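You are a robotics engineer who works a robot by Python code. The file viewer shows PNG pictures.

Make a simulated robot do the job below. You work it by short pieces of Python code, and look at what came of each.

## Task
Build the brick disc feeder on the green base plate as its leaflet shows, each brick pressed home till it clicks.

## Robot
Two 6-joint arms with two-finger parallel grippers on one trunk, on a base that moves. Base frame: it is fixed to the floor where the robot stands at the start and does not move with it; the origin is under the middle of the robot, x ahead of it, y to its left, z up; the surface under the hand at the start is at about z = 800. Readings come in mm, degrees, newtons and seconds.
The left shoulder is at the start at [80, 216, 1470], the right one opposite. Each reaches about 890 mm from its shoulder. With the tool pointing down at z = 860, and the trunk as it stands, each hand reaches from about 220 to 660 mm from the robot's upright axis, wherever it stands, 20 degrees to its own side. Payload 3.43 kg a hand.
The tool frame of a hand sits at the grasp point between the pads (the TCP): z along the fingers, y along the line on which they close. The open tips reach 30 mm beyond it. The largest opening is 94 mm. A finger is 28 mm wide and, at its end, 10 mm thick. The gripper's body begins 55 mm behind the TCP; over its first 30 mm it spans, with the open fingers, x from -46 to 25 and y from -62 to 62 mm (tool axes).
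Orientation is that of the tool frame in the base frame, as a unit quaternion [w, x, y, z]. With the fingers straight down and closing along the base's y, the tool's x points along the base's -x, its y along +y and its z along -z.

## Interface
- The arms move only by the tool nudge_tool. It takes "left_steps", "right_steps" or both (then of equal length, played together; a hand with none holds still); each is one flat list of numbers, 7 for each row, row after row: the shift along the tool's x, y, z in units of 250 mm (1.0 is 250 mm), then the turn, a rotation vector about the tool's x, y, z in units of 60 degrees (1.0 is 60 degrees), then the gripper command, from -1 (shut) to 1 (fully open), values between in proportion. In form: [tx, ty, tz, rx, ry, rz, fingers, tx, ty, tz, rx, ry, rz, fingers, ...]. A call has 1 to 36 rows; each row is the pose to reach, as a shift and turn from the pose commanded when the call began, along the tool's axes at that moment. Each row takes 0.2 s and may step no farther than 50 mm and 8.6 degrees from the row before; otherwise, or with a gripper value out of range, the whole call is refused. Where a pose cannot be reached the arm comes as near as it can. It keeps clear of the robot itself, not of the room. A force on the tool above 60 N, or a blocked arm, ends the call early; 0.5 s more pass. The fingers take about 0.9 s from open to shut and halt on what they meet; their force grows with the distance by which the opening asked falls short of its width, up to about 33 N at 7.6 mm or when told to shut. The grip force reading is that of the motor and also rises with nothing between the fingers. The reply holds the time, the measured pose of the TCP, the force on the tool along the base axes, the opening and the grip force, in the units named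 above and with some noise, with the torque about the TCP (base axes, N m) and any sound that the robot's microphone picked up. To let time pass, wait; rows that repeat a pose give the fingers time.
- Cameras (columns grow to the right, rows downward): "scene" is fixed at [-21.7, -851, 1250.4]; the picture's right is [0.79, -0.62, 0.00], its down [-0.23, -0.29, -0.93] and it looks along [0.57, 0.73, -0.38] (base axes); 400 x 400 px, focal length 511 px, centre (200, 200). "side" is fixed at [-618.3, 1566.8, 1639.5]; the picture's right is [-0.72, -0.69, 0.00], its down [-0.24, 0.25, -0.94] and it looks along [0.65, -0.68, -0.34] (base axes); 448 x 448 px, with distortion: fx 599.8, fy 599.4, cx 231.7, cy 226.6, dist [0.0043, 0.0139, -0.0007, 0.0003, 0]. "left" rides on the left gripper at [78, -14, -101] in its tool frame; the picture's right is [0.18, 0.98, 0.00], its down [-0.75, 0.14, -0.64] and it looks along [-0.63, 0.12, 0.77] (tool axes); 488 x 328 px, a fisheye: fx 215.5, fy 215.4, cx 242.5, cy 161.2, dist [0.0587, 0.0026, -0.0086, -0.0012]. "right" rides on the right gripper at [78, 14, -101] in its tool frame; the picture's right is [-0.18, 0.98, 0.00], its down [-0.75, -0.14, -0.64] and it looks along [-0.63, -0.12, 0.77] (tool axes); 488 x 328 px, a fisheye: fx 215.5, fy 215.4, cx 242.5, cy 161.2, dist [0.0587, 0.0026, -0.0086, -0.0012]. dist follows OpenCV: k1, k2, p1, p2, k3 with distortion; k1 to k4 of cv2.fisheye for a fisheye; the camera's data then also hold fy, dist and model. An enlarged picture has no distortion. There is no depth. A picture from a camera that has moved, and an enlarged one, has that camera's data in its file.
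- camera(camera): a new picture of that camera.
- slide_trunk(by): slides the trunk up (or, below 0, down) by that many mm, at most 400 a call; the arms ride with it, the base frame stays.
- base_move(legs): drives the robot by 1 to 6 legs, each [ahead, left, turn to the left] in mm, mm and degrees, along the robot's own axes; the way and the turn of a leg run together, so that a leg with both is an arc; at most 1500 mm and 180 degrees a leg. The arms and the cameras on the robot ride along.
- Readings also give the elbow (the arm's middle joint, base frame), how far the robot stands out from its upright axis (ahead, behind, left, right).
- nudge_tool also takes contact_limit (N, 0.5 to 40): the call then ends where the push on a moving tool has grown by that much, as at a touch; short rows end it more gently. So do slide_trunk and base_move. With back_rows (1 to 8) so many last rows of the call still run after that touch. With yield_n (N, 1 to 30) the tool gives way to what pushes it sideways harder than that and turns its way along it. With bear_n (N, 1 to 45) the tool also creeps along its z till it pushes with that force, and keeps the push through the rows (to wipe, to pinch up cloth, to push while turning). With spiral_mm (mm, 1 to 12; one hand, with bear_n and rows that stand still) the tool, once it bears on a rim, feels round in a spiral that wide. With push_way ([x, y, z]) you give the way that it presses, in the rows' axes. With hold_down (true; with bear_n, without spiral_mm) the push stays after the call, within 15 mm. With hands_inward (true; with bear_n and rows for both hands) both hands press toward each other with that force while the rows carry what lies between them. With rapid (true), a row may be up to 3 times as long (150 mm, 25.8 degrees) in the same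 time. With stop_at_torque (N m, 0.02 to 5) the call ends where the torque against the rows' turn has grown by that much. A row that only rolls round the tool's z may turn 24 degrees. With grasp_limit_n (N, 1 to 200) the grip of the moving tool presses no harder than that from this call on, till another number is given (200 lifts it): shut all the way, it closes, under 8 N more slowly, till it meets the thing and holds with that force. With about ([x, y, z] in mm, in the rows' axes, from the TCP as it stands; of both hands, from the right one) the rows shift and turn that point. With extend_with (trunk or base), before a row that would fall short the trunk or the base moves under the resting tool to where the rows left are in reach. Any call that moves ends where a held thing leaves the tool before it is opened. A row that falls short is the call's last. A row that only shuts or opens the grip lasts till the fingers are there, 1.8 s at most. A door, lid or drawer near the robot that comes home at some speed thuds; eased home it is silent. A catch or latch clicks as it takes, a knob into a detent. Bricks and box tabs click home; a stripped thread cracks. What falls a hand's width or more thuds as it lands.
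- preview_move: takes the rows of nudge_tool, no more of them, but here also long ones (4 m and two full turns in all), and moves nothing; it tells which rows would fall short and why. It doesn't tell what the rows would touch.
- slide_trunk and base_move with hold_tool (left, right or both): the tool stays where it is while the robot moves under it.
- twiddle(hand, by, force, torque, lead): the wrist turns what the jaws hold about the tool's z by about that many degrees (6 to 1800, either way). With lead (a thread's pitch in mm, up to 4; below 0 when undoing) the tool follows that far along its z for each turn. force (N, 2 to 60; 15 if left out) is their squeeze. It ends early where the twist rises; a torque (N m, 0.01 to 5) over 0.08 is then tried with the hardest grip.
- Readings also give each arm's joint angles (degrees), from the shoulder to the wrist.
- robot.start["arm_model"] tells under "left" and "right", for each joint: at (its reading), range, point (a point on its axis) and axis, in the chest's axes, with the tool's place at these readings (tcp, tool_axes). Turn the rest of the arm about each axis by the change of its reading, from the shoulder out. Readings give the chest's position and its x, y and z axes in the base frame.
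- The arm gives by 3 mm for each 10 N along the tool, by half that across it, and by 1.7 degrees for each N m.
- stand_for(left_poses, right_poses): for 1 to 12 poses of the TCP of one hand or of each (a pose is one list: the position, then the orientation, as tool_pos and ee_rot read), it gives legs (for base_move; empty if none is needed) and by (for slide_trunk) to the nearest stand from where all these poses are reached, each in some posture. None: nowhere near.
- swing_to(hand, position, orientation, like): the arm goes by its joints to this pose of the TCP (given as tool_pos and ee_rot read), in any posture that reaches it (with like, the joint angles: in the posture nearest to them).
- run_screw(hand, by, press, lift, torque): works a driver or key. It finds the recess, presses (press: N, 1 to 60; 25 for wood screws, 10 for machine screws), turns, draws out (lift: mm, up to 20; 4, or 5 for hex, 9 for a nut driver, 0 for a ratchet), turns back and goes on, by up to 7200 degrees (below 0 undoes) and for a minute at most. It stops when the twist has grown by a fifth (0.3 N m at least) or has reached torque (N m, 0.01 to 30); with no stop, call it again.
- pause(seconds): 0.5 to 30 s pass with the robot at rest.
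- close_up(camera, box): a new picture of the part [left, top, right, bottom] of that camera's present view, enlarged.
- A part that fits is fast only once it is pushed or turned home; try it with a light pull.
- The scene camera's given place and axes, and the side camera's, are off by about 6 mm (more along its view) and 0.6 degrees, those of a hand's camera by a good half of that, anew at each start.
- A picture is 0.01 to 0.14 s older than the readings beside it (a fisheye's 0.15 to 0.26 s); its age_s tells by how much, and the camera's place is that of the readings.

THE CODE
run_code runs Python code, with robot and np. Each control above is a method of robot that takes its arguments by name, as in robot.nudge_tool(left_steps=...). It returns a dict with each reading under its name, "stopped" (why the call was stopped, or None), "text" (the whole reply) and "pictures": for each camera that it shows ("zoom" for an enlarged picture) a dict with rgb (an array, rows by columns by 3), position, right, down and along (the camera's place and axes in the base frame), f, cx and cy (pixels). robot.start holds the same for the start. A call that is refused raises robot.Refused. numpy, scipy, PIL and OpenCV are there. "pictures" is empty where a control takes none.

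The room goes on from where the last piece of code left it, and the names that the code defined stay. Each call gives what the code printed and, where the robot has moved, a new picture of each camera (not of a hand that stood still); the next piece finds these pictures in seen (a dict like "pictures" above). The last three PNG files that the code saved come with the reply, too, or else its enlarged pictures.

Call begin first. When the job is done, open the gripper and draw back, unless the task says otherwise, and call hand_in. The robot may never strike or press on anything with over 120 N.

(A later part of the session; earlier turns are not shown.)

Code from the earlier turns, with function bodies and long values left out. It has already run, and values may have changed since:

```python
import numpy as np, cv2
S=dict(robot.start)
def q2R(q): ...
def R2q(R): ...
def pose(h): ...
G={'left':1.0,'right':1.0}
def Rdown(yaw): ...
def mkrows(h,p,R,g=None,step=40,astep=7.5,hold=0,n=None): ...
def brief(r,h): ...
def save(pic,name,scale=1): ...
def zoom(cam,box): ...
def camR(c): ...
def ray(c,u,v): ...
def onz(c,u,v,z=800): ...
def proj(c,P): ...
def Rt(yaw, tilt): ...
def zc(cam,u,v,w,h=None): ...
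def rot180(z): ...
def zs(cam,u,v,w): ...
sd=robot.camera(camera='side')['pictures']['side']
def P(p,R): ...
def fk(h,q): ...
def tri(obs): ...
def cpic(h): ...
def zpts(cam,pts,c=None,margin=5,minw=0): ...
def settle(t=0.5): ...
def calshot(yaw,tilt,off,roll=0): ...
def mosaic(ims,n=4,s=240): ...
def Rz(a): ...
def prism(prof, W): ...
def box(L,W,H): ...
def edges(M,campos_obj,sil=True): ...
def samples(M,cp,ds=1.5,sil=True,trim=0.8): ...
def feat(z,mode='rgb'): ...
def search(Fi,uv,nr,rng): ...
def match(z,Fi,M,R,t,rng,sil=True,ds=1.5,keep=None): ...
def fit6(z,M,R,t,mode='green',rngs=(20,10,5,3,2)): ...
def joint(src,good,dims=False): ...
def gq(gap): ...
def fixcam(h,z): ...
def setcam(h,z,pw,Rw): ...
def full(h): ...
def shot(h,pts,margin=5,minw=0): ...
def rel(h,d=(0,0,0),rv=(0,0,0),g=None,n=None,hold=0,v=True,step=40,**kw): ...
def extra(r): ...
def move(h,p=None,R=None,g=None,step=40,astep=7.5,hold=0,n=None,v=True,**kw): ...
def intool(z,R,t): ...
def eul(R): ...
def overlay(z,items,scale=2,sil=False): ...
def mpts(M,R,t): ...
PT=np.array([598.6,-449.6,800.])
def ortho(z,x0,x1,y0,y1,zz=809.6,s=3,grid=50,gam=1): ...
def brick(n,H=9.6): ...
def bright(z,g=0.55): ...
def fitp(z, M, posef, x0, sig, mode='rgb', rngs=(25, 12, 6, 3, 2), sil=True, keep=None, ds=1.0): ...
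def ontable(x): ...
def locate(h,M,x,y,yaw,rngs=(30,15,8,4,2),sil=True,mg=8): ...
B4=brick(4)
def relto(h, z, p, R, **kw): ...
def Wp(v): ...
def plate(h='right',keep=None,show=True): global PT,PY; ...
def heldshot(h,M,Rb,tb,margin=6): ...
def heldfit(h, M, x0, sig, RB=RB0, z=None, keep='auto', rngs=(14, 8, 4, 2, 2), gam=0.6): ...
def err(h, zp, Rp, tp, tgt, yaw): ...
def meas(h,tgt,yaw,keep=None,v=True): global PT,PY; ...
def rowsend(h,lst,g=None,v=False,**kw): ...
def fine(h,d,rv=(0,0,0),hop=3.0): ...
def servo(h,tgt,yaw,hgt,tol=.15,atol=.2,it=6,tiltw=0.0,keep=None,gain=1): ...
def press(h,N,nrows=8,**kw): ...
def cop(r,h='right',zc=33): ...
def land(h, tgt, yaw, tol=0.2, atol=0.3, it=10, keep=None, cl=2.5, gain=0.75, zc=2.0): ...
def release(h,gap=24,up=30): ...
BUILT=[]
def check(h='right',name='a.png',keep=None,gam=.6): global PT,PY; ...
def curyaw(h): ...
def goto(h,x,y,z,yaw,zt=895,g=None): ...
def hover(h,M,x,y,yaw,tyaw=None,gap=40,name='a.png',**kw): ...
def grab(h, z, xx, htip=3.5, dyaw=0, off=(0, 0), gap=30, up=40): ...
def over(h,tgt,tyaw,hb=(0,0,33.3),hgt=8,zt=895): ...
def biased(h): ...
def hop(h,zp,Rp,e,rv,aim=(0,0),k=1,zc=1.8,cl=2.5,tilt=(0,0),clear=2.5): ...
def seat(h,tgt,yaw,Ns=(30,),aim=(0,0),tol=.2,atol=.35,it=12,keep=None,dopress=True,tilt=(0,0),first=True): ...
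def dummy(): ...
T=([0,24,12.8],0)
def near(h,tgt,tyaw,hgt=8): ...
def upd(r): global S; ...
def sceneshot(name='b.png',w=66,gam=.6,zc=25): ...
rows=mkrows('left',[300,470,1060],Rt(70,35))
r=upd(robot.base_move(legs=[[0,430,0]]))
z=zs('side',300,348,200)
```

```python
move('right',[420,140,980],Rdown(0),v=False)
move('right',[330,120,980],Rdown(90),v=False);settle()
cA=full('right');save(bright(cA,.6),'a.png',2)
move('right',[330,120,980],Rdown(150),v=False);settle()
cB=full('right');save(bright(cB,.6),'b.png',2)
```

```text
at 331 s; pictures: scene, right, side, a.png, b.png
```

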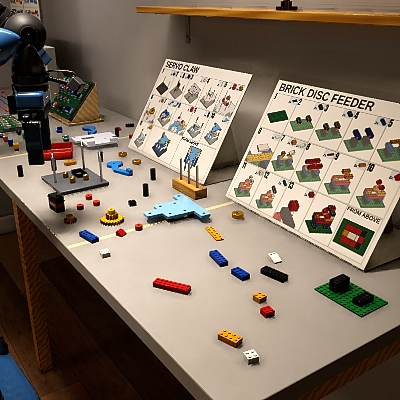

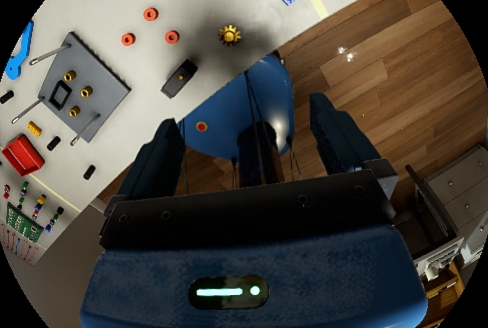

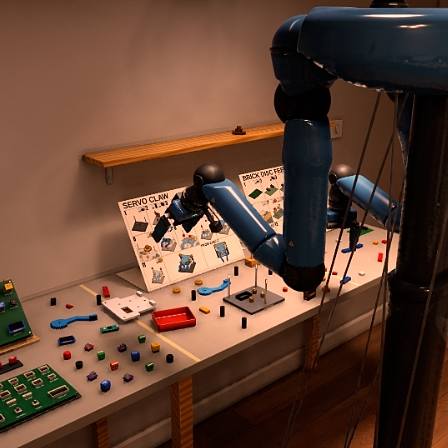

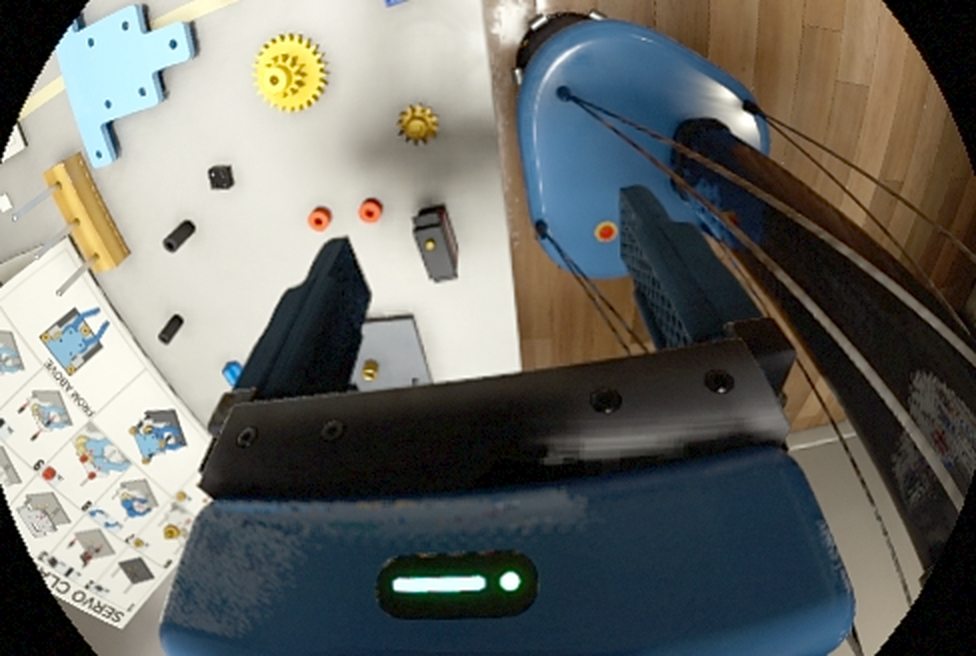

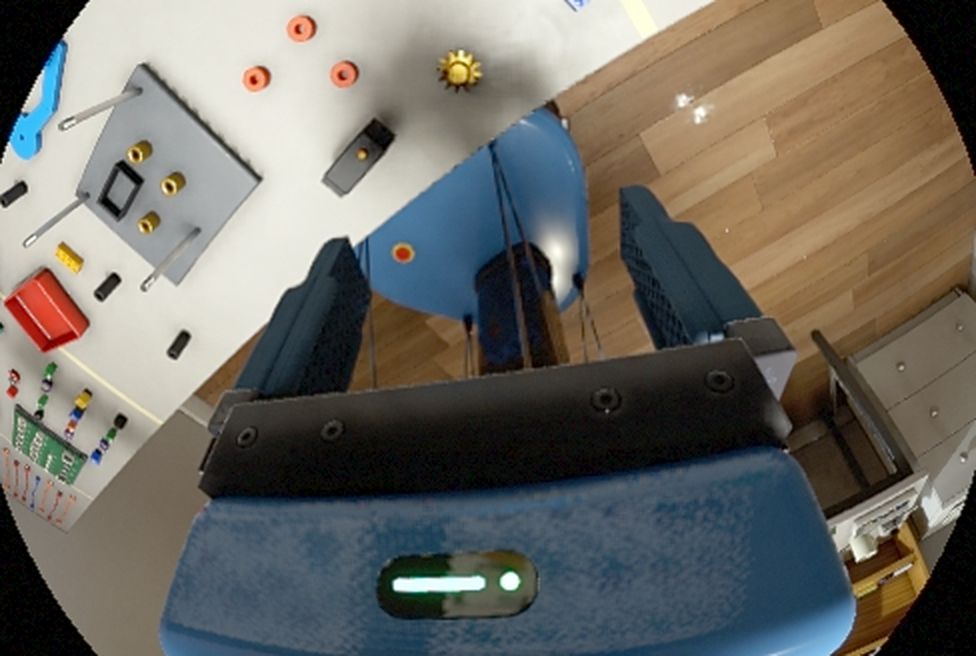

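```python
print('base',S['robot x, y, heading'])
a1=tri([(cA,563/2,94/2),(cB,492/2,148/2)]);print('anchor FR',a1.round())
zA=a1[2]
for n,(u,v) in dict(FL=(541,230),rearR=(750,107),frontedge=(519,130),frontedge2=(528,225),rightwheel=(560,15),wheel2=(515,75),lft=(590,278)).items(): print(n,onz(cA,u/2,v/2,zA if n in('FL','rearR') else 150).round())
for n,(u,v) in dict(e1=(490,60),e2=(520,360)).items(): print(n,onz(cA,u/2,v/2,800).round())
# cable: intersect ray planes
def cable(c1,pts1,c2,pts2):
    out=[]
    ns=[];ds=[]
    for c,pts in((c1,pts1),(c2,pts2)):
        n=np.cross(ray(c,*pts[0]),ray(c,*pts[1]));n/=np.linalg.norm(n);ns.append(n);ds.append(n@c['position'])
    for zz in(300,760,800,1200):
        out.append(np.linalg.solve(np.array(ns+[[0,0,1]]),ds+[zz]).round())
    return out
print(cable(cA,[(563/2,94/2),(900/2,400/2)],cB,[(492/2,148/2),(530/2,365/2)]))
lc=cpic('left')
print([ (n,onz(lc,u,v,805).round()) for n,(u,v) in dict(r8=(241,66),blk=(291,88),sl=(292,76),post=(268,63),wall1=(245,87),wall2=(335,103),leafL=(204,34)).items()])
zl=zoom('left',[200,20,350,110]);save(zl,'a.png',2)
```

```text
base [51.4, 372.6, -0.0]
anchor FR [222. 188. 427.]
FL [283. 409. 427.]
rearR [-84. 227. 427.]
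frontedge [288. 309. 150.]
frontedge2 [300. 545. 150.]
rightwheel [171.  80. 150.]
wheel2 [278. 189. 150.]
lft [154. 730. 150.]
e1 [317.  75. 800.]
e2 [334. 334. 800.]
[array([224., 195., 300.]), array([133., 232., 760.]), array([125., 235., 800.]), array([  46.,  266., 1200.])]
[('r8', array([853., 605., 805.])), ('blk', array([910., 756., 805.])), ('sl', array([851., 738., 805.])), ('post', array([820., 666., 805.])), ('wall1', array([954., 630., 805.])), ('wall2', array([933., 912., 805.])), ('leafL', array([757., 514., 805.]))]
at 331 s; pictures: a.png
```

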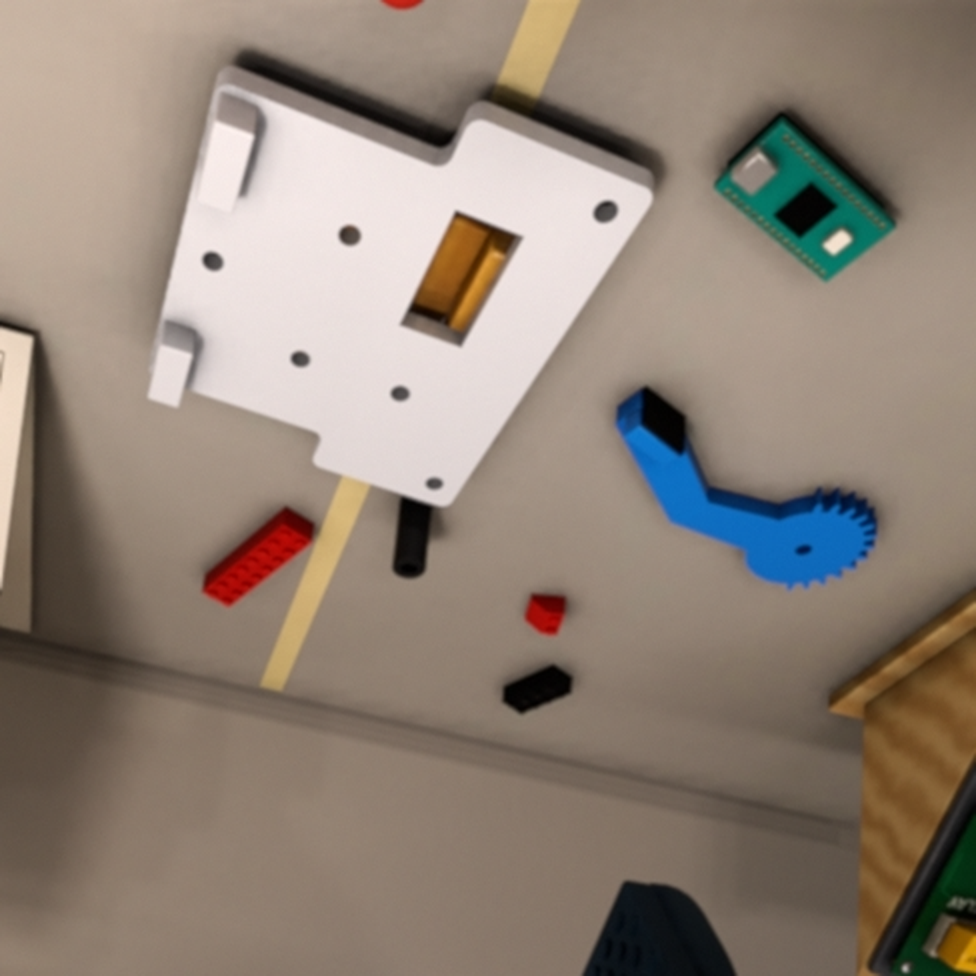

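```python
def bxy(): return np.array(S['robot x, y, heading'][:2]+[0.])
move('right',[400,130,985],Rdown(60),v=False)
move('right',[450,130,1080],Rt(0,40),v=False)
tg=bxy()+[430,480,1330];R=Rt(35,85)
print(robot.preview_move(left_steps=mkrows('left',tg,R))['text'])
move('left',tg,R);print(S['left_elbow'],S['left_joint angles'])
r=upd(robot.base_move(legs=[[0,700,0]]));print(r['text']);settle(1)
```

```text
left hand would fall short: row 5, 6, 7, 8, 9 (row 5: joint 3 at its end (1 is at the shoulder); short by 29.0 mm and 5.0 degrees; the last pose is in reach with the trunk moved by -650.0 mm; with extend_with the robot looks for a place from which the rows are in reach)
left t 337.9 pos [502.9, 715.9, 1205.6] F [0.1, 0.8, -0.9] T [-0.02, 0.02, 0.0] gap 94.1 gf 0.0 stop None
   >> left hand out of reach, approached as far as the arm can: row 5 (row 5: joint 3 at its end (1 is at the shoulder); short by 35.0 mm and 6.0 degrees)
[98.4, 576.4, 1105.3] [20.5, -11.1, 0.0, 146.7, 2.4, -75.2, -5.6]
time_s: 343.0
left_tool_pos: [508.2, 1416.8, 1204.8]
left_ee_rot: [0.495, -0.104, 0.858, 0.092]
left_force: [-0.7, -0.2, 0.4]
left_wrist_torque: [0.04, -0.02, -0.04]
left_finger_gap: 94.1
left_grasp_force: 0.1
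left_joint angles: [20.2, -11.1, 0.0, 146.7, 2.1, -75.2, -5.4]
left_elbow: [103.0, 1279.4, 1102.8]
right_tool_pos: [452.1, 832.0, 1081.5]
right_ee_rot: [0.344, 0.002, 0.939, 0.0]
right_force: [-0.2, 0.1, -1.4]
right_wrist_torque: [-0.03, 0.03, 0.0]
right_finger_gap: 94.0
right_grasp_force: 0.0
right_joint angles: [7.8, -23.0, 0.0, 141.2, 5.4, -78.4, -7.1]
right_elbow: [25.8, 876.1, 1119.4]
trunk travel left (down, up): [-799.0, 41.0]
robot x, y, heading: [54.7, 1072.5, -0.2]
stands out: [499.0, 379.0, 410.0, 348.0]
chest position: [53.6, 1074.4, 1466.8]
chest axes: [[1.0, -0.0058, -0.0001], [0.0058, 1.0, -0.0009], [0.0001, 0.0009, 1.0]]
at 344 s; pictures: scene, right, left, side
```

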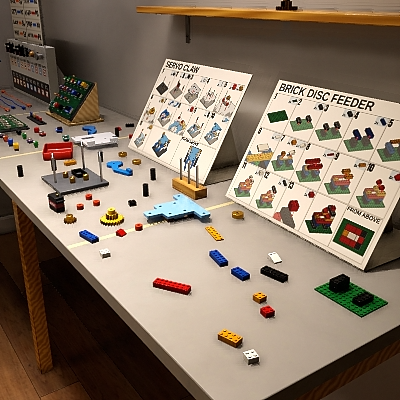

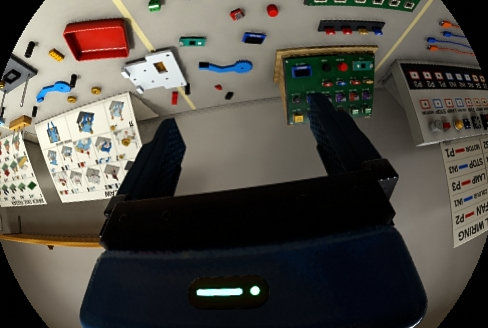

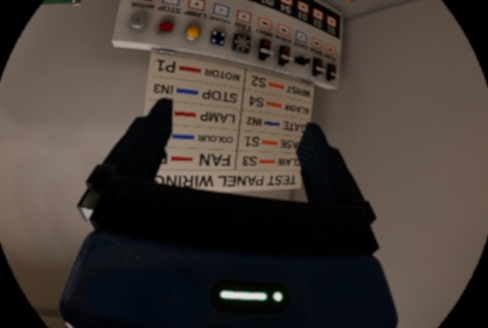

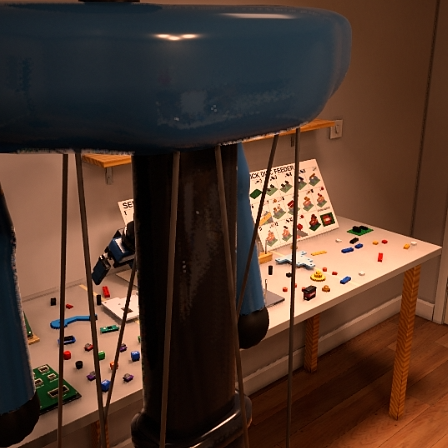

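```python
c=full('right')
print([(n,onz(c,u,v,800).round()) for n,(u,v) in dict(panel=(387,66),boardFL=(277,50),boardBL=(275,93),wall1=(193,110),wall2=(270,92),r8=(175,98),blk=(229,95),sl=(218,87),leafL=(122,93)).items()])
tg=bxy()+[360,520,1200];R=Rt(48,60)
print(robot.preview_move(left_steps=mkrows('left',tg,R))['text'])
move('left',tg,R);print(S['left_elbow'],S['left_joint angles'])
move('right',[440,800,980],Rdown(0),v=False);settle()
c=full('right');save(ortho(c,300,700,560,1060,800,2),'a.png')
```

```text
[('panel', array([ 858., 1246.,  800.])), ('boardFL', array([737., 905., 800.])), ('boardBL', array([958., 899., 800.])), ('wall1', array([972., 620., 800.])), ('wall2', array([945., 883., 800.])), ('r8', array([864., 603., 800.])), ('blk', array([918., 757., 800.])), ('sl', array([857., 738., 800.])), ('leafL', array([761., 487., 800.]))]
left hand would fall short: row 2 (row 2: joint 3 at its end (1 is at the shoulder); short by 33.0 mm and 5.0 degrees; another posture of the arm reaches the last pose; with extend_with the robot looks for a place from which the rows are in reach)
left t 344.6 pos [493.2, 1445.5, 1201.9] F [-0.7, 0.5, 0.3] T [0.03, 0.0, 0.01] gap 94.1 gf 0.0 stop None
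   >> left hand out of reach, approached as far as the arm can: row 2 (row 2: joint 3 at its end (1 is at the shoulder); short by 34.0 mm and 5.0 degrees)
[100.3, 1273.0, 1108.6] [25.0, -11.9, 0.0, 146.7, 2.1, -74.1, -4.8]
at 347 s; pictures: scene, right, left, side, a.png
```

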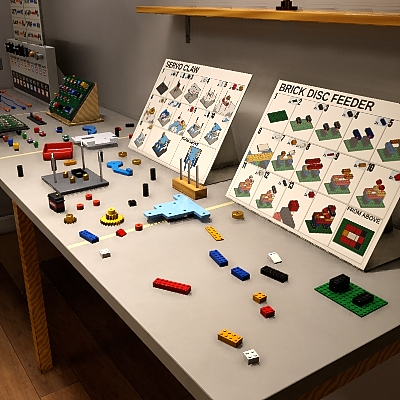

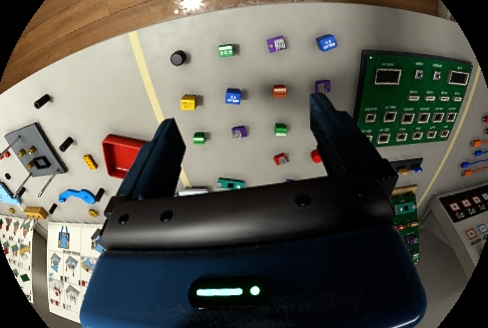

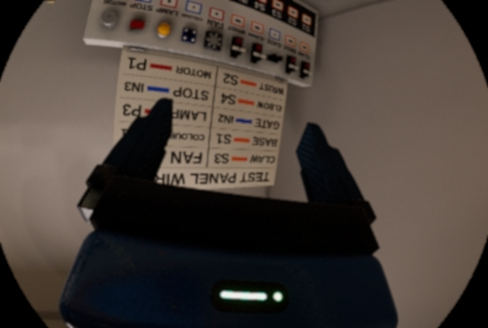

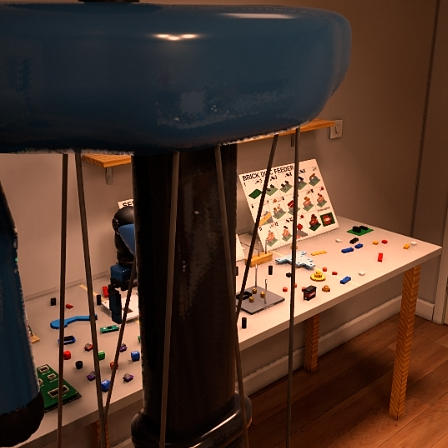

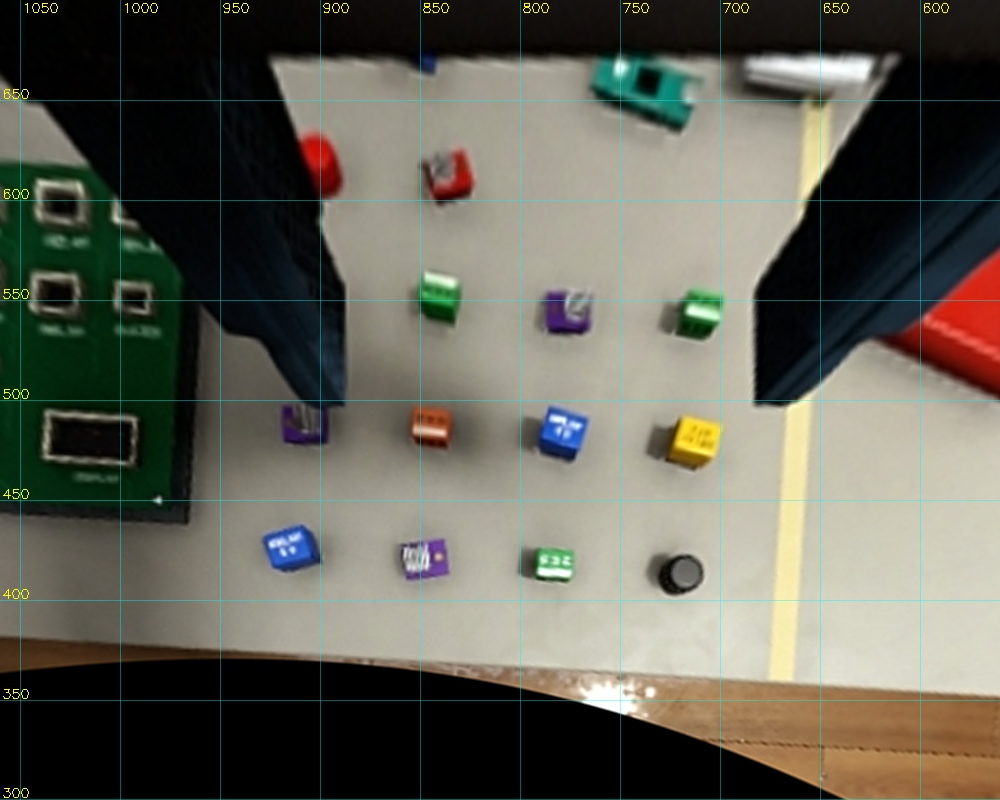

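```python
r=upd(robot.base_move(legs=[[160,0,0]]));print(extra(r),r['robot x, y, heading']);settle(1)
move('right',[740,760,1100],Rt(-10,25),v=False)
r=upd(robot.slide_trunk(by=-150));print(extra(r));settle(1)
move('right',[830,700,935],Rt(-15,15));settle()
c=fixcam('right',zoom('right',[120,0,380,170]));save(ortho(c,740,1020,520,860,805,3),'a.png')
```

```text
[214.4, 1070.3, -0.0]

right t 356.3 pos [828.2, 697.9, 937.6] F [0.5, 0.3, -0.1] T [0.02, -0.02, 0.0] gap 94.0 gf 0.0 stop None
at 357 s; pictures: scene, right, left, side, a.png
```

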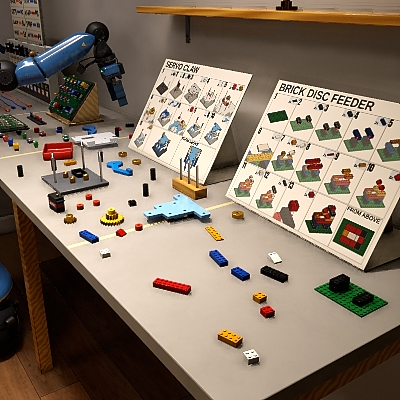

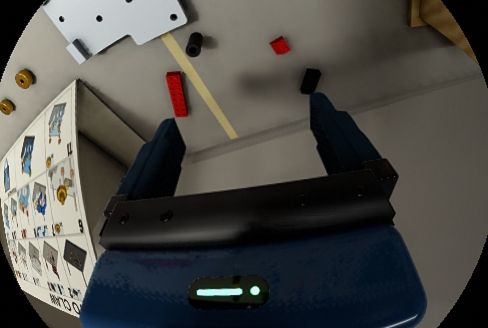

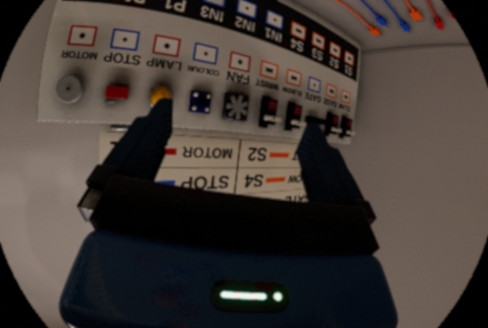

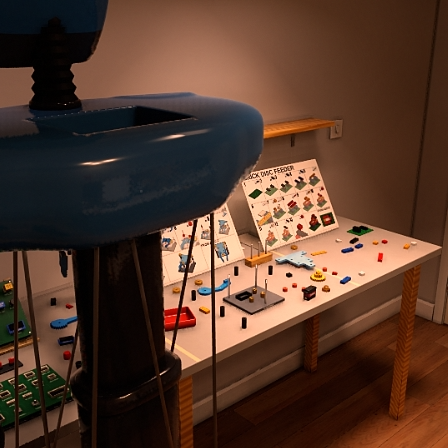

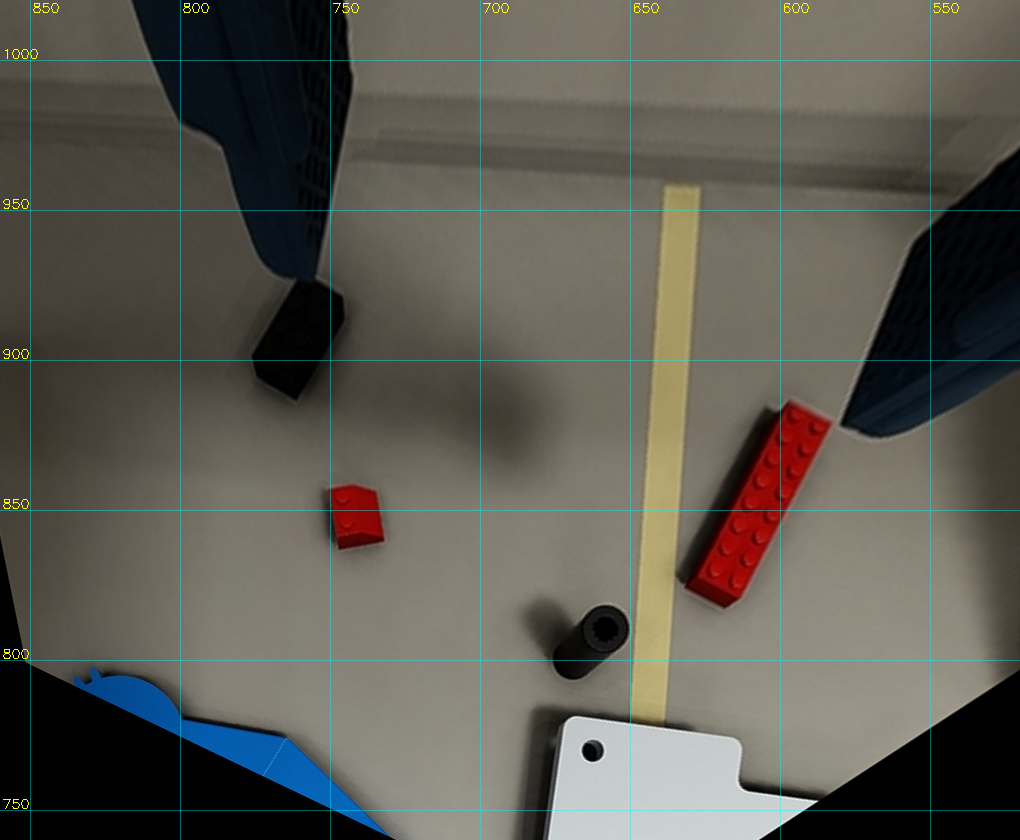

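```python
print([(n,onz(sd,u,v,1205).round()) for n,(u,v) in dict(bl=(82,155),fl=(105,163),fr=(336,120)).items()])
move('right',[790,690,930],Rt(-20,10),v=False)
r=upd(robot.slide_trunk(by=-40));print(extra(r));settle(.7)
B8=brick(8)
move('right',[845,612,880],Rdown(-28),g=gq(40),v=False)
move('right',[851,608,866],Rdown(-28),hold=1);settle(.7)
xx,z,im=locate('right',B8,851,608,-28);save(im,'a.png');print(S['right_joint angles'],S['right_elbow'],S['left_elbow'])
```

```text
[('bl', array([1001.,  559., 1205.])), ('fl', array([ 862.,  569., 1205.])), ('fr', array([ 785., -517., 1205.]))]

right t 361.3 pos [850.1, 608.0, 867.8] F [0.5, -0.5, -0.4] T [-0.01, -0.03, 0.03] gap 39.9 gf 0.0 stop None
located [850.34 608.35 -27.3  800.25] med 0.10 inl 0.90
[23.7, 47.4, 0.0, 51.4, 0.2, -98.9, 4.3] [556.7, 738.8, 1060.3] [259.0, 1270.6, 916.1]
at 362 s; pictures: scene, right, left, side, a.png
```

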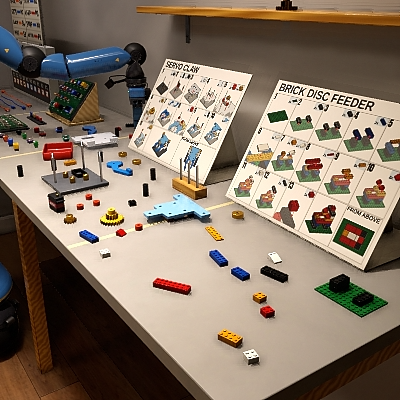

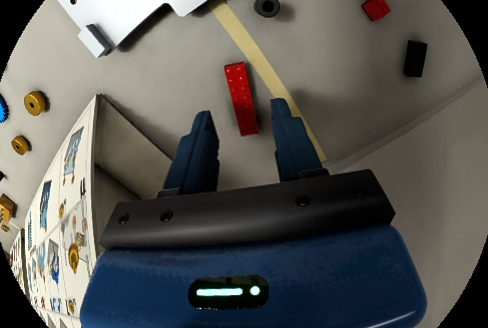

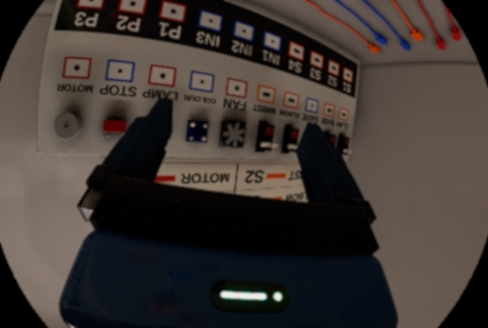

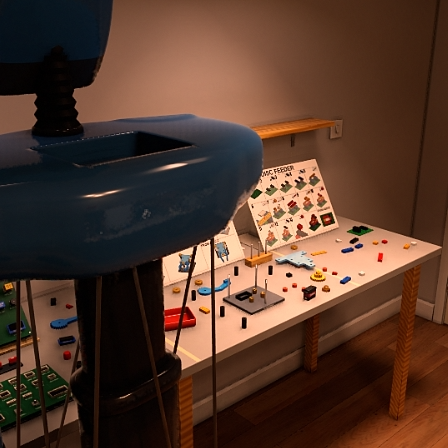

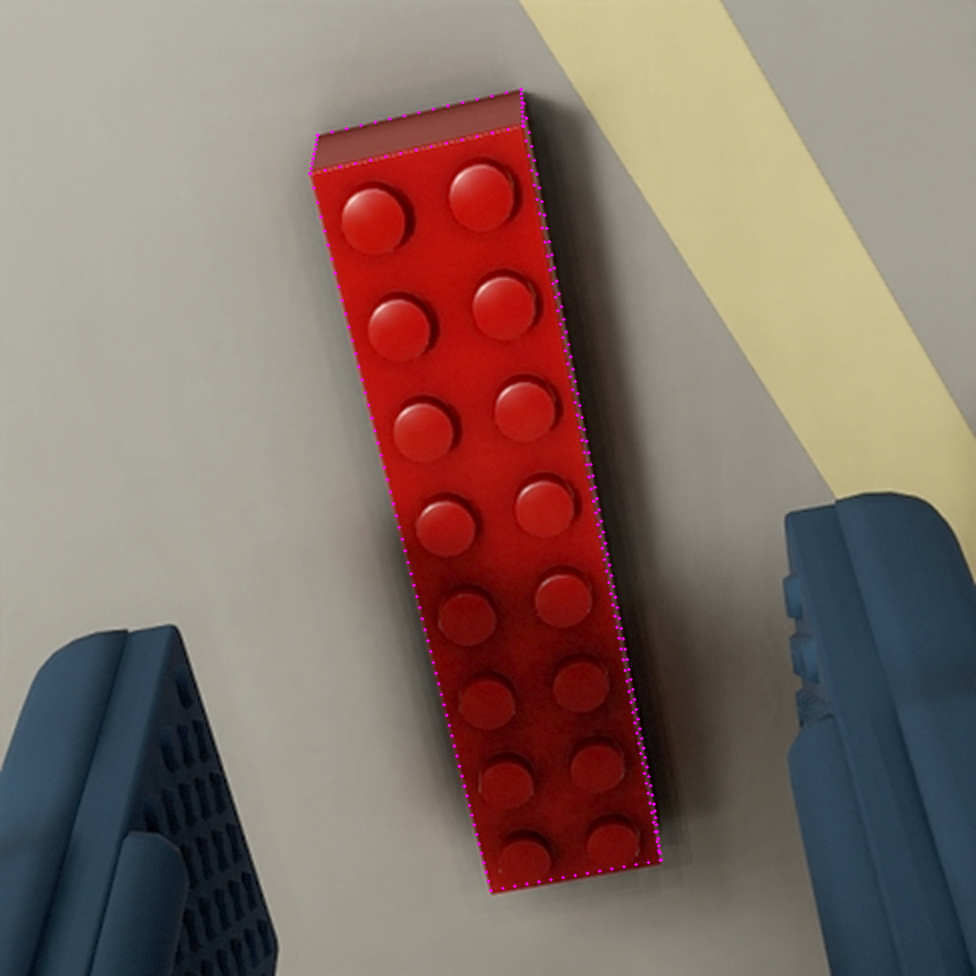

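```python
grab('right',z,xx,htip=2,up=55)
def trunkto(v):
    cur=-S['trunk travel left (down, up)'][1]+40
    if abs(v-cur)>8:
        r=upd(robot.slide_trunk(by=float(v-cur)));settle(.5)
        if extra(r): print('   >>',extra(r))
def baseto(x,y):
    b=S['robot x, y, heading'];d=Rz(-b[2])@np.array([x-b[0],y-b[1],0])
    r=upd(robot.base_move(legs=[[float(d[0]),float(d[1]),float(-b[2]) if abs(b[2])>.6 else 0.]]));print('base',r['robot x, y, heading'],extra(r));settle(1)
    assert not r['stopped']
def far_to_home():
    move('right',[730,760,900],Rdown(-10),v=False)
    trunkto(-70)
    move('right',bxy()+[400,-240,1010],Rt(0,30),v=False)
    baseto(50,1070);baseto(50,-60)
    print(S['right_finger_gap'])
def home_to_far():
    move('right',bxy()+[400,-240,1010],Rt(0,30),v=False)
    baseto(50,1070);baseto(214,1070)
    move('right',[730,760,1020],Rdown(-10),v=False)
    trunkto(-190)
def setdown(h,x,y,yaw,zc=833):
    goto(h,x,y,zc+8,yaw)
    r=upd(robot.nudge_tool(**{h+'_steps':[x for k_ in np.arange(1.5,16,1.5) for x in (0,0,float(k_)/250,0,0,0,G[h])]},contact_limit=2.5))
    print('set',r[h+'_tool_pos'],bool(r['stopped']));assert r['stopped']
    rel(h,g=gq(32),n=1,hold=2,v=False);rel(h,(0,0,-40),n=3,v=False)
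far_to_home()
```

```text
touch [850.2, 609.3, 829.7] True
grip 14.8 33.2 [0.4, 0.9, 0.0]
lifted 14.8 [0.6, 0.1, -0.9]
   >> right hand out of reach, approached as far as the arm can: row 3 (row 3: joint 5 at its end (1 is at the shoulder); short by 26.0 mm and 2.0 degrees)
base [50.1, 1072.9, -0.0] 
base [55.7, -54.4, 0.1] 
14.7
at 384 s; pictures: scene, right, left, side
```

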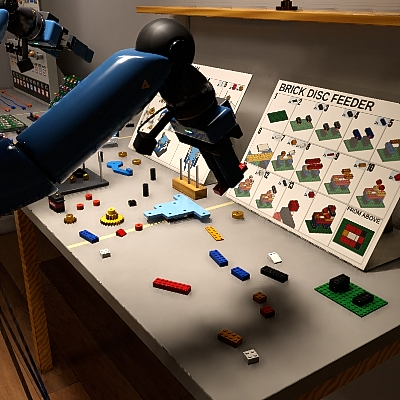

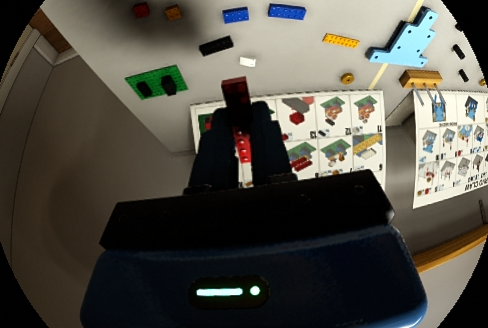

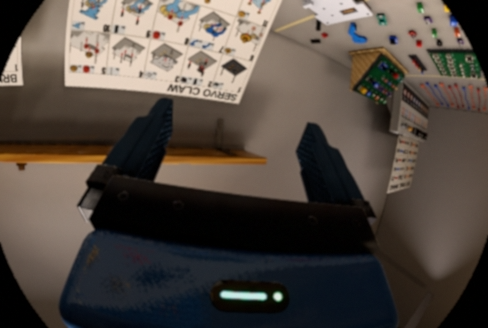

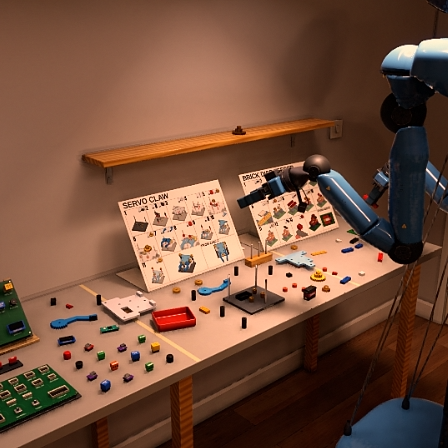

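```python
move('right',[480,-230,900],Rdown(0),v=False)
setdown('right',445,-150,90,832)
move('right',[470,-200,895],Rdown(10),v=False)
def far_to_home():
    move('right',[730,760,900],Rt(-10,5),v=False)
    trunkto(-70)
    move('right',[730,780,1020],Rt(-5,30),v=False)
    move('right',bxy()+[400,-240,1010],Rt(0,32),v=False)
    baseto(50,1070);baseto(50,-60)
    print(S['right_finger_gap'])
def home_to_far():
    p=pose('right')[0]
    move('right',[p[0],p[1],905],Rt(0,25),v=False)
    move('right',bxy()+[400,-240,1010],Rt(0,32),v=False)
    baseto(50,1070);baseto(214,1070)
    move('right',[730,780,1020],Rt(-5,30),v=False)
    move('right',[740,760,1020],Rt(-10,8),v=False)
    trunkto(-190)
home_to_far()
SL2=prism([(-7.9,0),(7.9,0),(7.9,1.7),(0,9.6),(-7.9,9.6)],15.8)   # toe toward +x
xx,z=hover('right',SL2,847,741,-80,gap=36)
```

```text
set [444.7, -149.3, 831.0] True
base [51.0, 1066.9, -0.0] 
base [211.5, 1075.1, 0.0] 
   >> right hand out of reach, approached as far as the arm can: row 3 (row 3: joint 5 at its end (1 is at the shoulder); short by 3.0 mm and 3.0 degrees)
located [848.09 739.58 -79.82 799.93] med 0.55 inl 0.64
at 419 s; pictures: scene, right, left, side, a.png
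```

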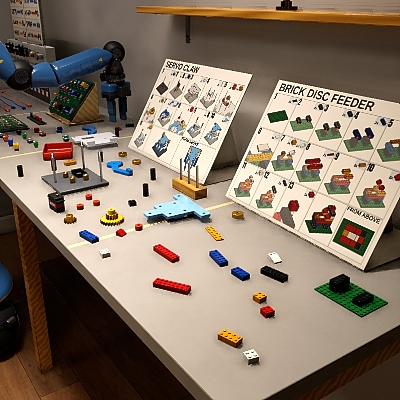

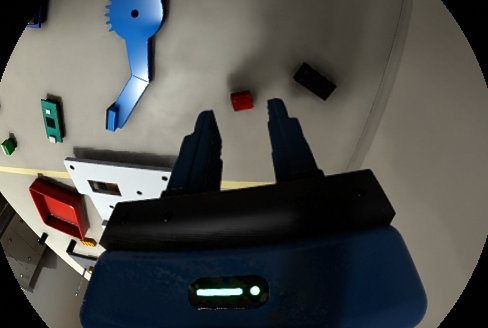

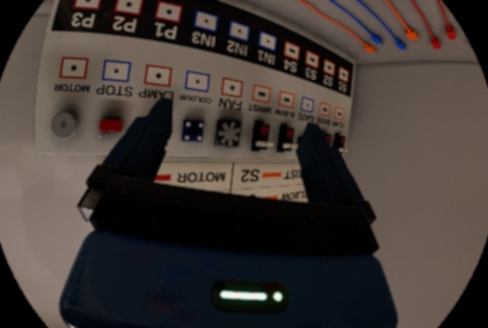

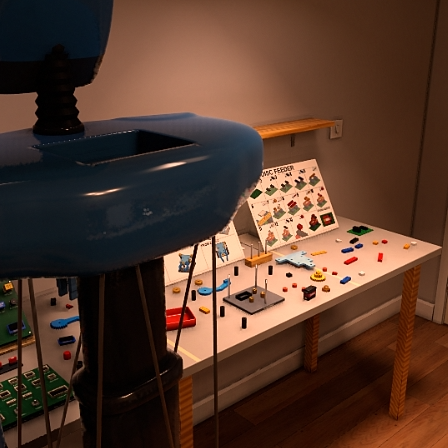

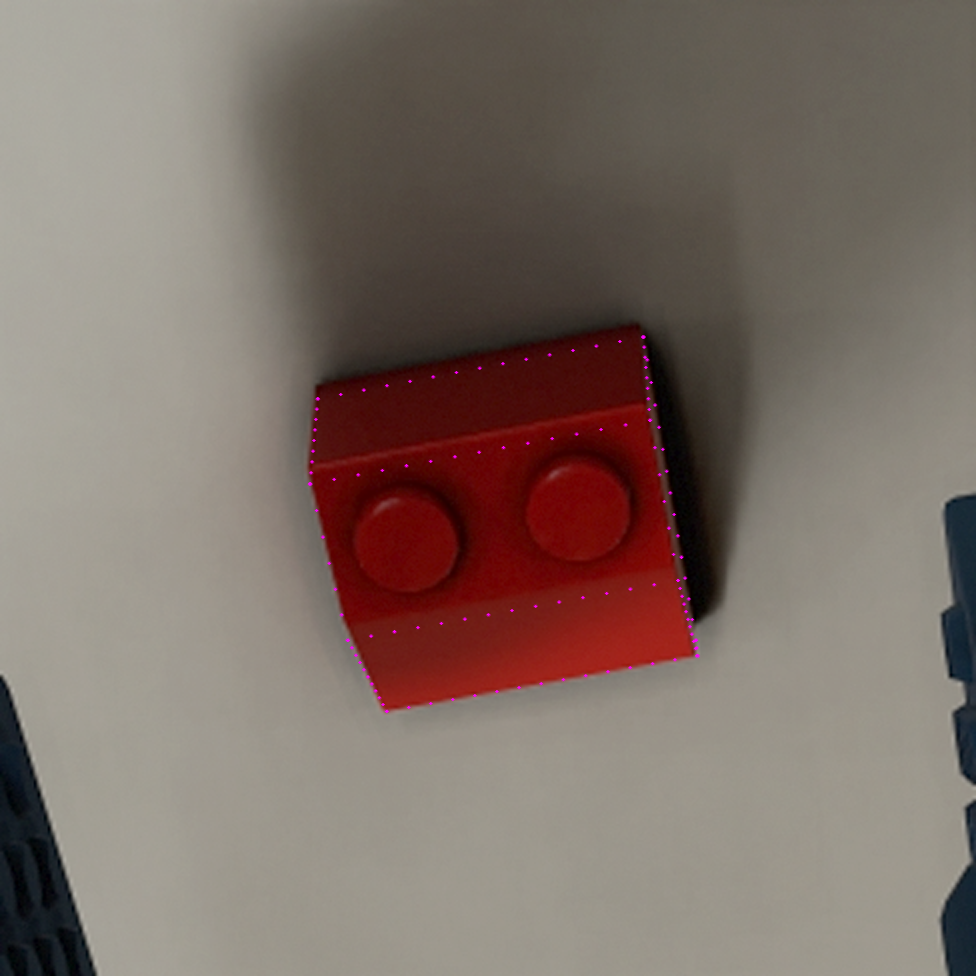

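```python
for toe in (1.7,2.2,2.6,3.0,3.4):
    M=prism([(-7.9,0),(7.9,0),(7.9,toe),(0,9.6),(-7.9,9.6)],15.8)
    x2,R,t,inf=fitp(bright(z,.7),M,ontable,xx+[0,.4,0,0],[3,3,3,.5],rngs=(10,6,3,2),sil=False)
    print(toe,x2.round(2),round(inf['med'],2),round(inf['inl'],2),round(np.minimum(abs(inf['r']),2).mean(),2))
zslope=z
grab('right',z,xx,htip=1.6,up=55)
far_to_home()
move('right',[480,-300,900],Rdown(0),v=False)
setdown('right',425,-335,90,832)
```

```text
1.7 [848.1  739.49 -79.91 799.74] 0.64 0.57 0.83
2.2 [848.03 739.88 -79.79 800.04] 0.66 0.61 0.81
2.6 [848.01 739.95 -79.78 799.76] 0.5 0.57 0.86
3.0 [848.   740.   -79.8  799.48] 0.31 0.72 0.65
3.4 [847.98 740.1  -79.83 799.28] 0.28 0.88 0.5
touch [847.3, 740.8, 829.8] True
grip 15.1 32.7 [0.0, -0.2, 0.5]
lifted 15.1 [0.5, 0.2, 0.5]
   >> right hand out of reach, approached as far as the arm can: row 5 (row 5: joint 5 at its end (1 is at the shoulder); short by 8.0 mm and 4.0 degrees)
base [50.1, 1064.7, 0.4] 
base [42.9, -58.5, -0.9] 
15.1
set [423.4, -336.0, 831.3] True
at 455 s; pictures: scene, right, left, side
```

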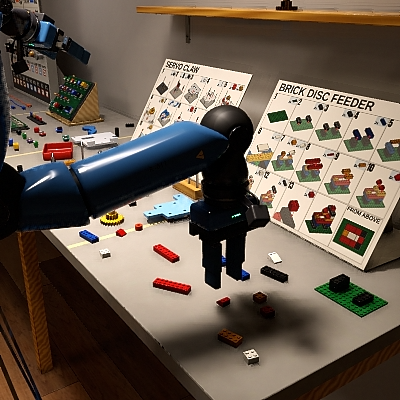

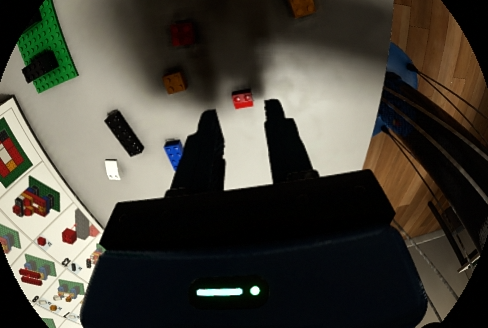

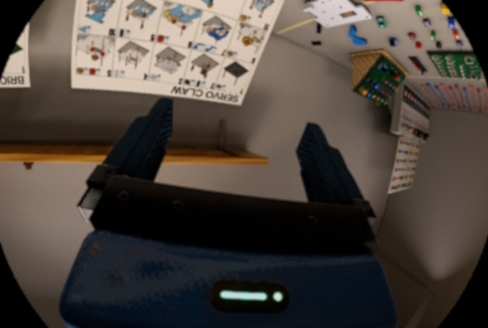

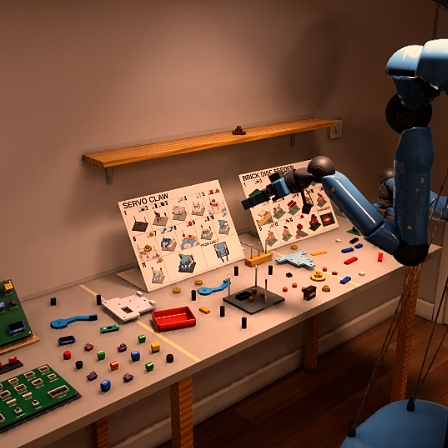

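```python
move('right',[470,-300,895],Rdown(10),v=False)
home_to_far()
move('right',[830,790,895],Rt(-28,25),g=gq(36),v=False)
move('right',[880,775,868],Rt(-28,25),hold=1);settle(.7)
xx,z,im=locate('right',B4,907,761,-32);save(im,'a.png')
c=fixcam('right',zoom('right',[60,20,440,200]));save(ortho(c,820,1020,620,900,800,3),'b.png')
```

```text
base [35.9, 1064.6, 0.1] 
base [215.6, 1071.5, 0.2] 
   >> right hand out of reach, approached as far as the arm can: row 4 (row 4: joint 5 at its end (1 is at the shoulder); short by 4.0 mm and 4.0 degrees)
right t 478.4 pos [880.3, 774.7, 867.4] F [0.0, -0.4, -0.3] T [-0.03, 0.0, -0.01] gap 35.9 gf 0.0 stop None
located [906.35 759.85 -30.99 799.91] med 0.26 inl 0.73
at 479 s; pictures: scene, right, left, side, a.png, b.png
```

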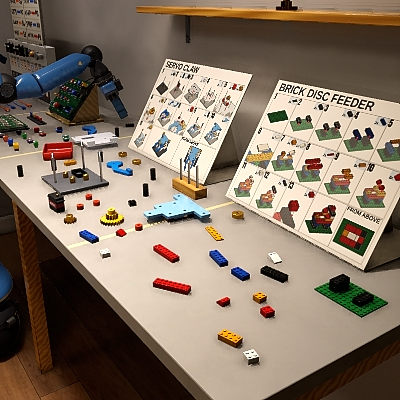

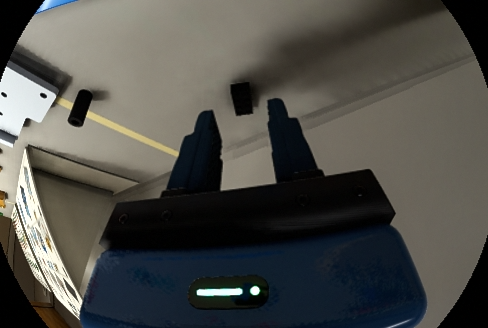

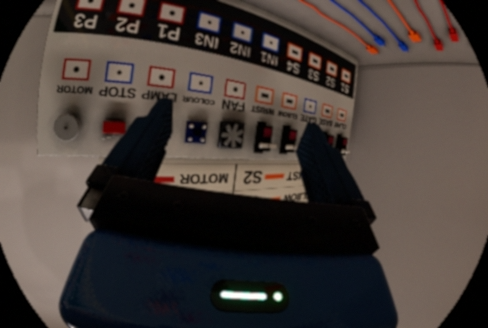

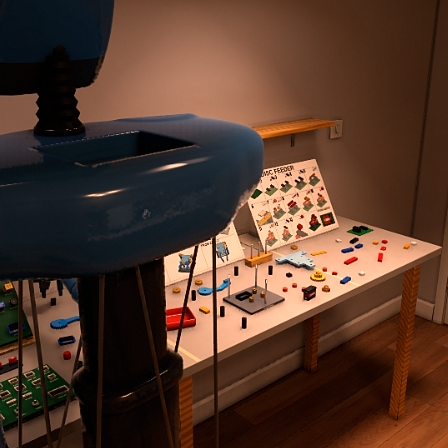

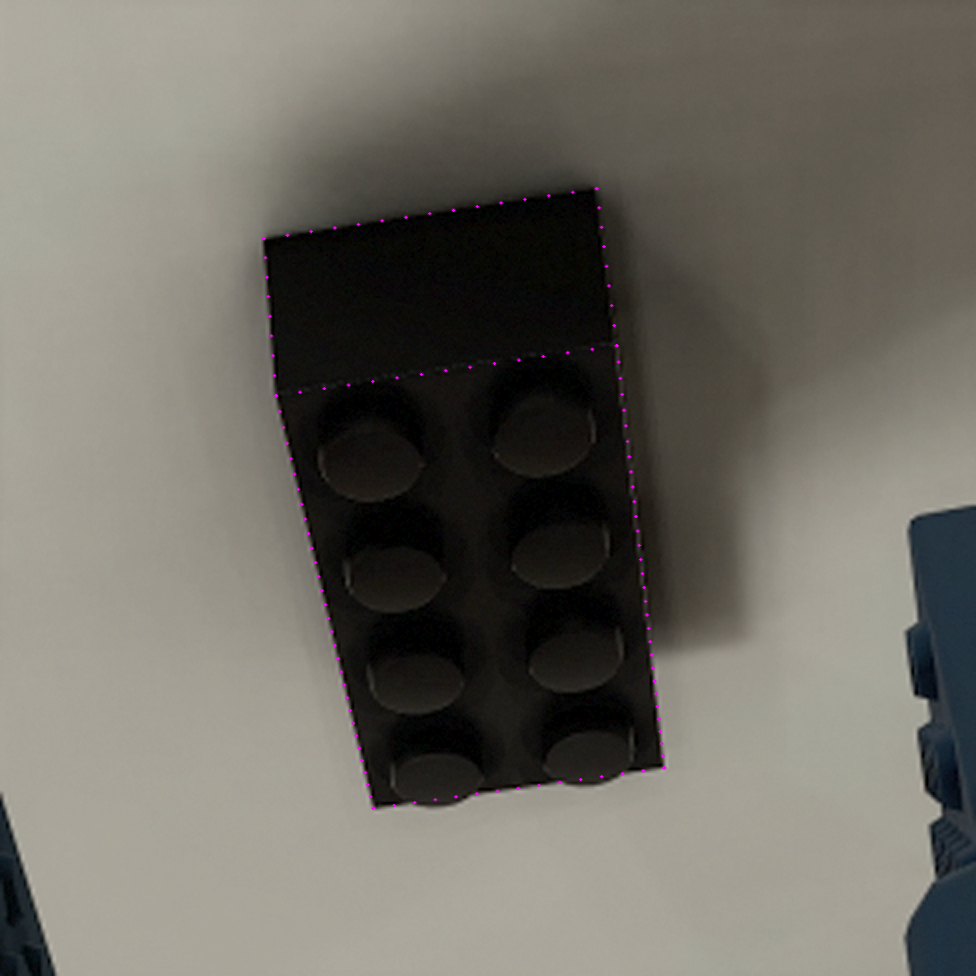

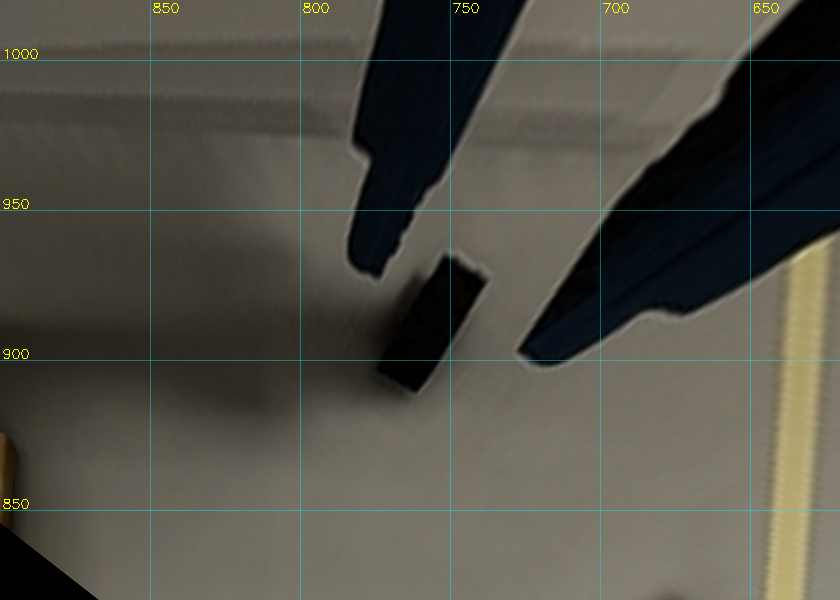

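```python
def relw(h,dw,**kw):
    R=pose(h)[1];return rel(h,R.T@np.array(dw,float),**kw)
Rg=Rt(xx[2],25);fw=Rz(xx[2])@[1,0,0]
p=np.array([xx[0],xx[1],852])-4*fw
relto('right',z,p,Rg,g=gq(30),hold=1,contact_limit=6)
relw('right',(0,0,-12),n=2,contact_limit=4)
r=relw('right',(0,0,-13),n=10,contact_limit=2.5);settle()
assert r['stopped'] and r['right_tool_pos'][2]<836
relw('right',(0,0,1.3),hold=1)
r=rel('right',g=-1,n=1,hold=3)
relw('right',(-25,10,45),n=3);settle()
save(bright(fixcam('right',zs('right',243,115,80)),.6),'a.png',2)
```

```text
right t 480.8 pos [904.1, 762.0, 852.7] F [-0.1, -1.5, -0.2] T [0.04, 0.01, 0.03] gap 29.9 gf 0.1 stop None
right t 481.8 pos [902.7, 761.8, 839.8] F [0.8, 0.0, -0.1] T [0.01, -0.01, 0.01] gap 29.9 gf 0.1 stop None
right t 483.9 pos [903.0, 762.1, 833.8] F [0.3, -0.2, 1.0] T [-0.03, -0.02, -0.07] gap 29.9 gf 0.0 stop stopped in row 8 (right hand): the force on the tool changed by as much as was asked; the commanded pose now lies on the row's line, as far along as the tool got
   >> stopped in row 8 (right hand): the force on the tool changed by as much as was asked; the commanded pose now lies on the row's line, as far along as the tool got
right t 484.9 pos [901.5, 761.6, 833.1] F [0.4, 0.1, 0.1] T [-0.04, 0.02, -0.01] gap 29.9 gf 0.0 stop None
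right t 486.5 pos [901.7, 761.5, 833.4] F [0.3, -0.2, 0.7] T [0.02, -0.02, 0.0] gap 15.1 gf 32.9 stop None
right t 487.7 pos [876.5, 772.0, 879.5] F [0.4, -0.8, 0.5] T [0.03, -0.01, 0.01] gap 15.1 gf 33.4 stop None
at 488 s; pictures: scene, right, side, a.png
```

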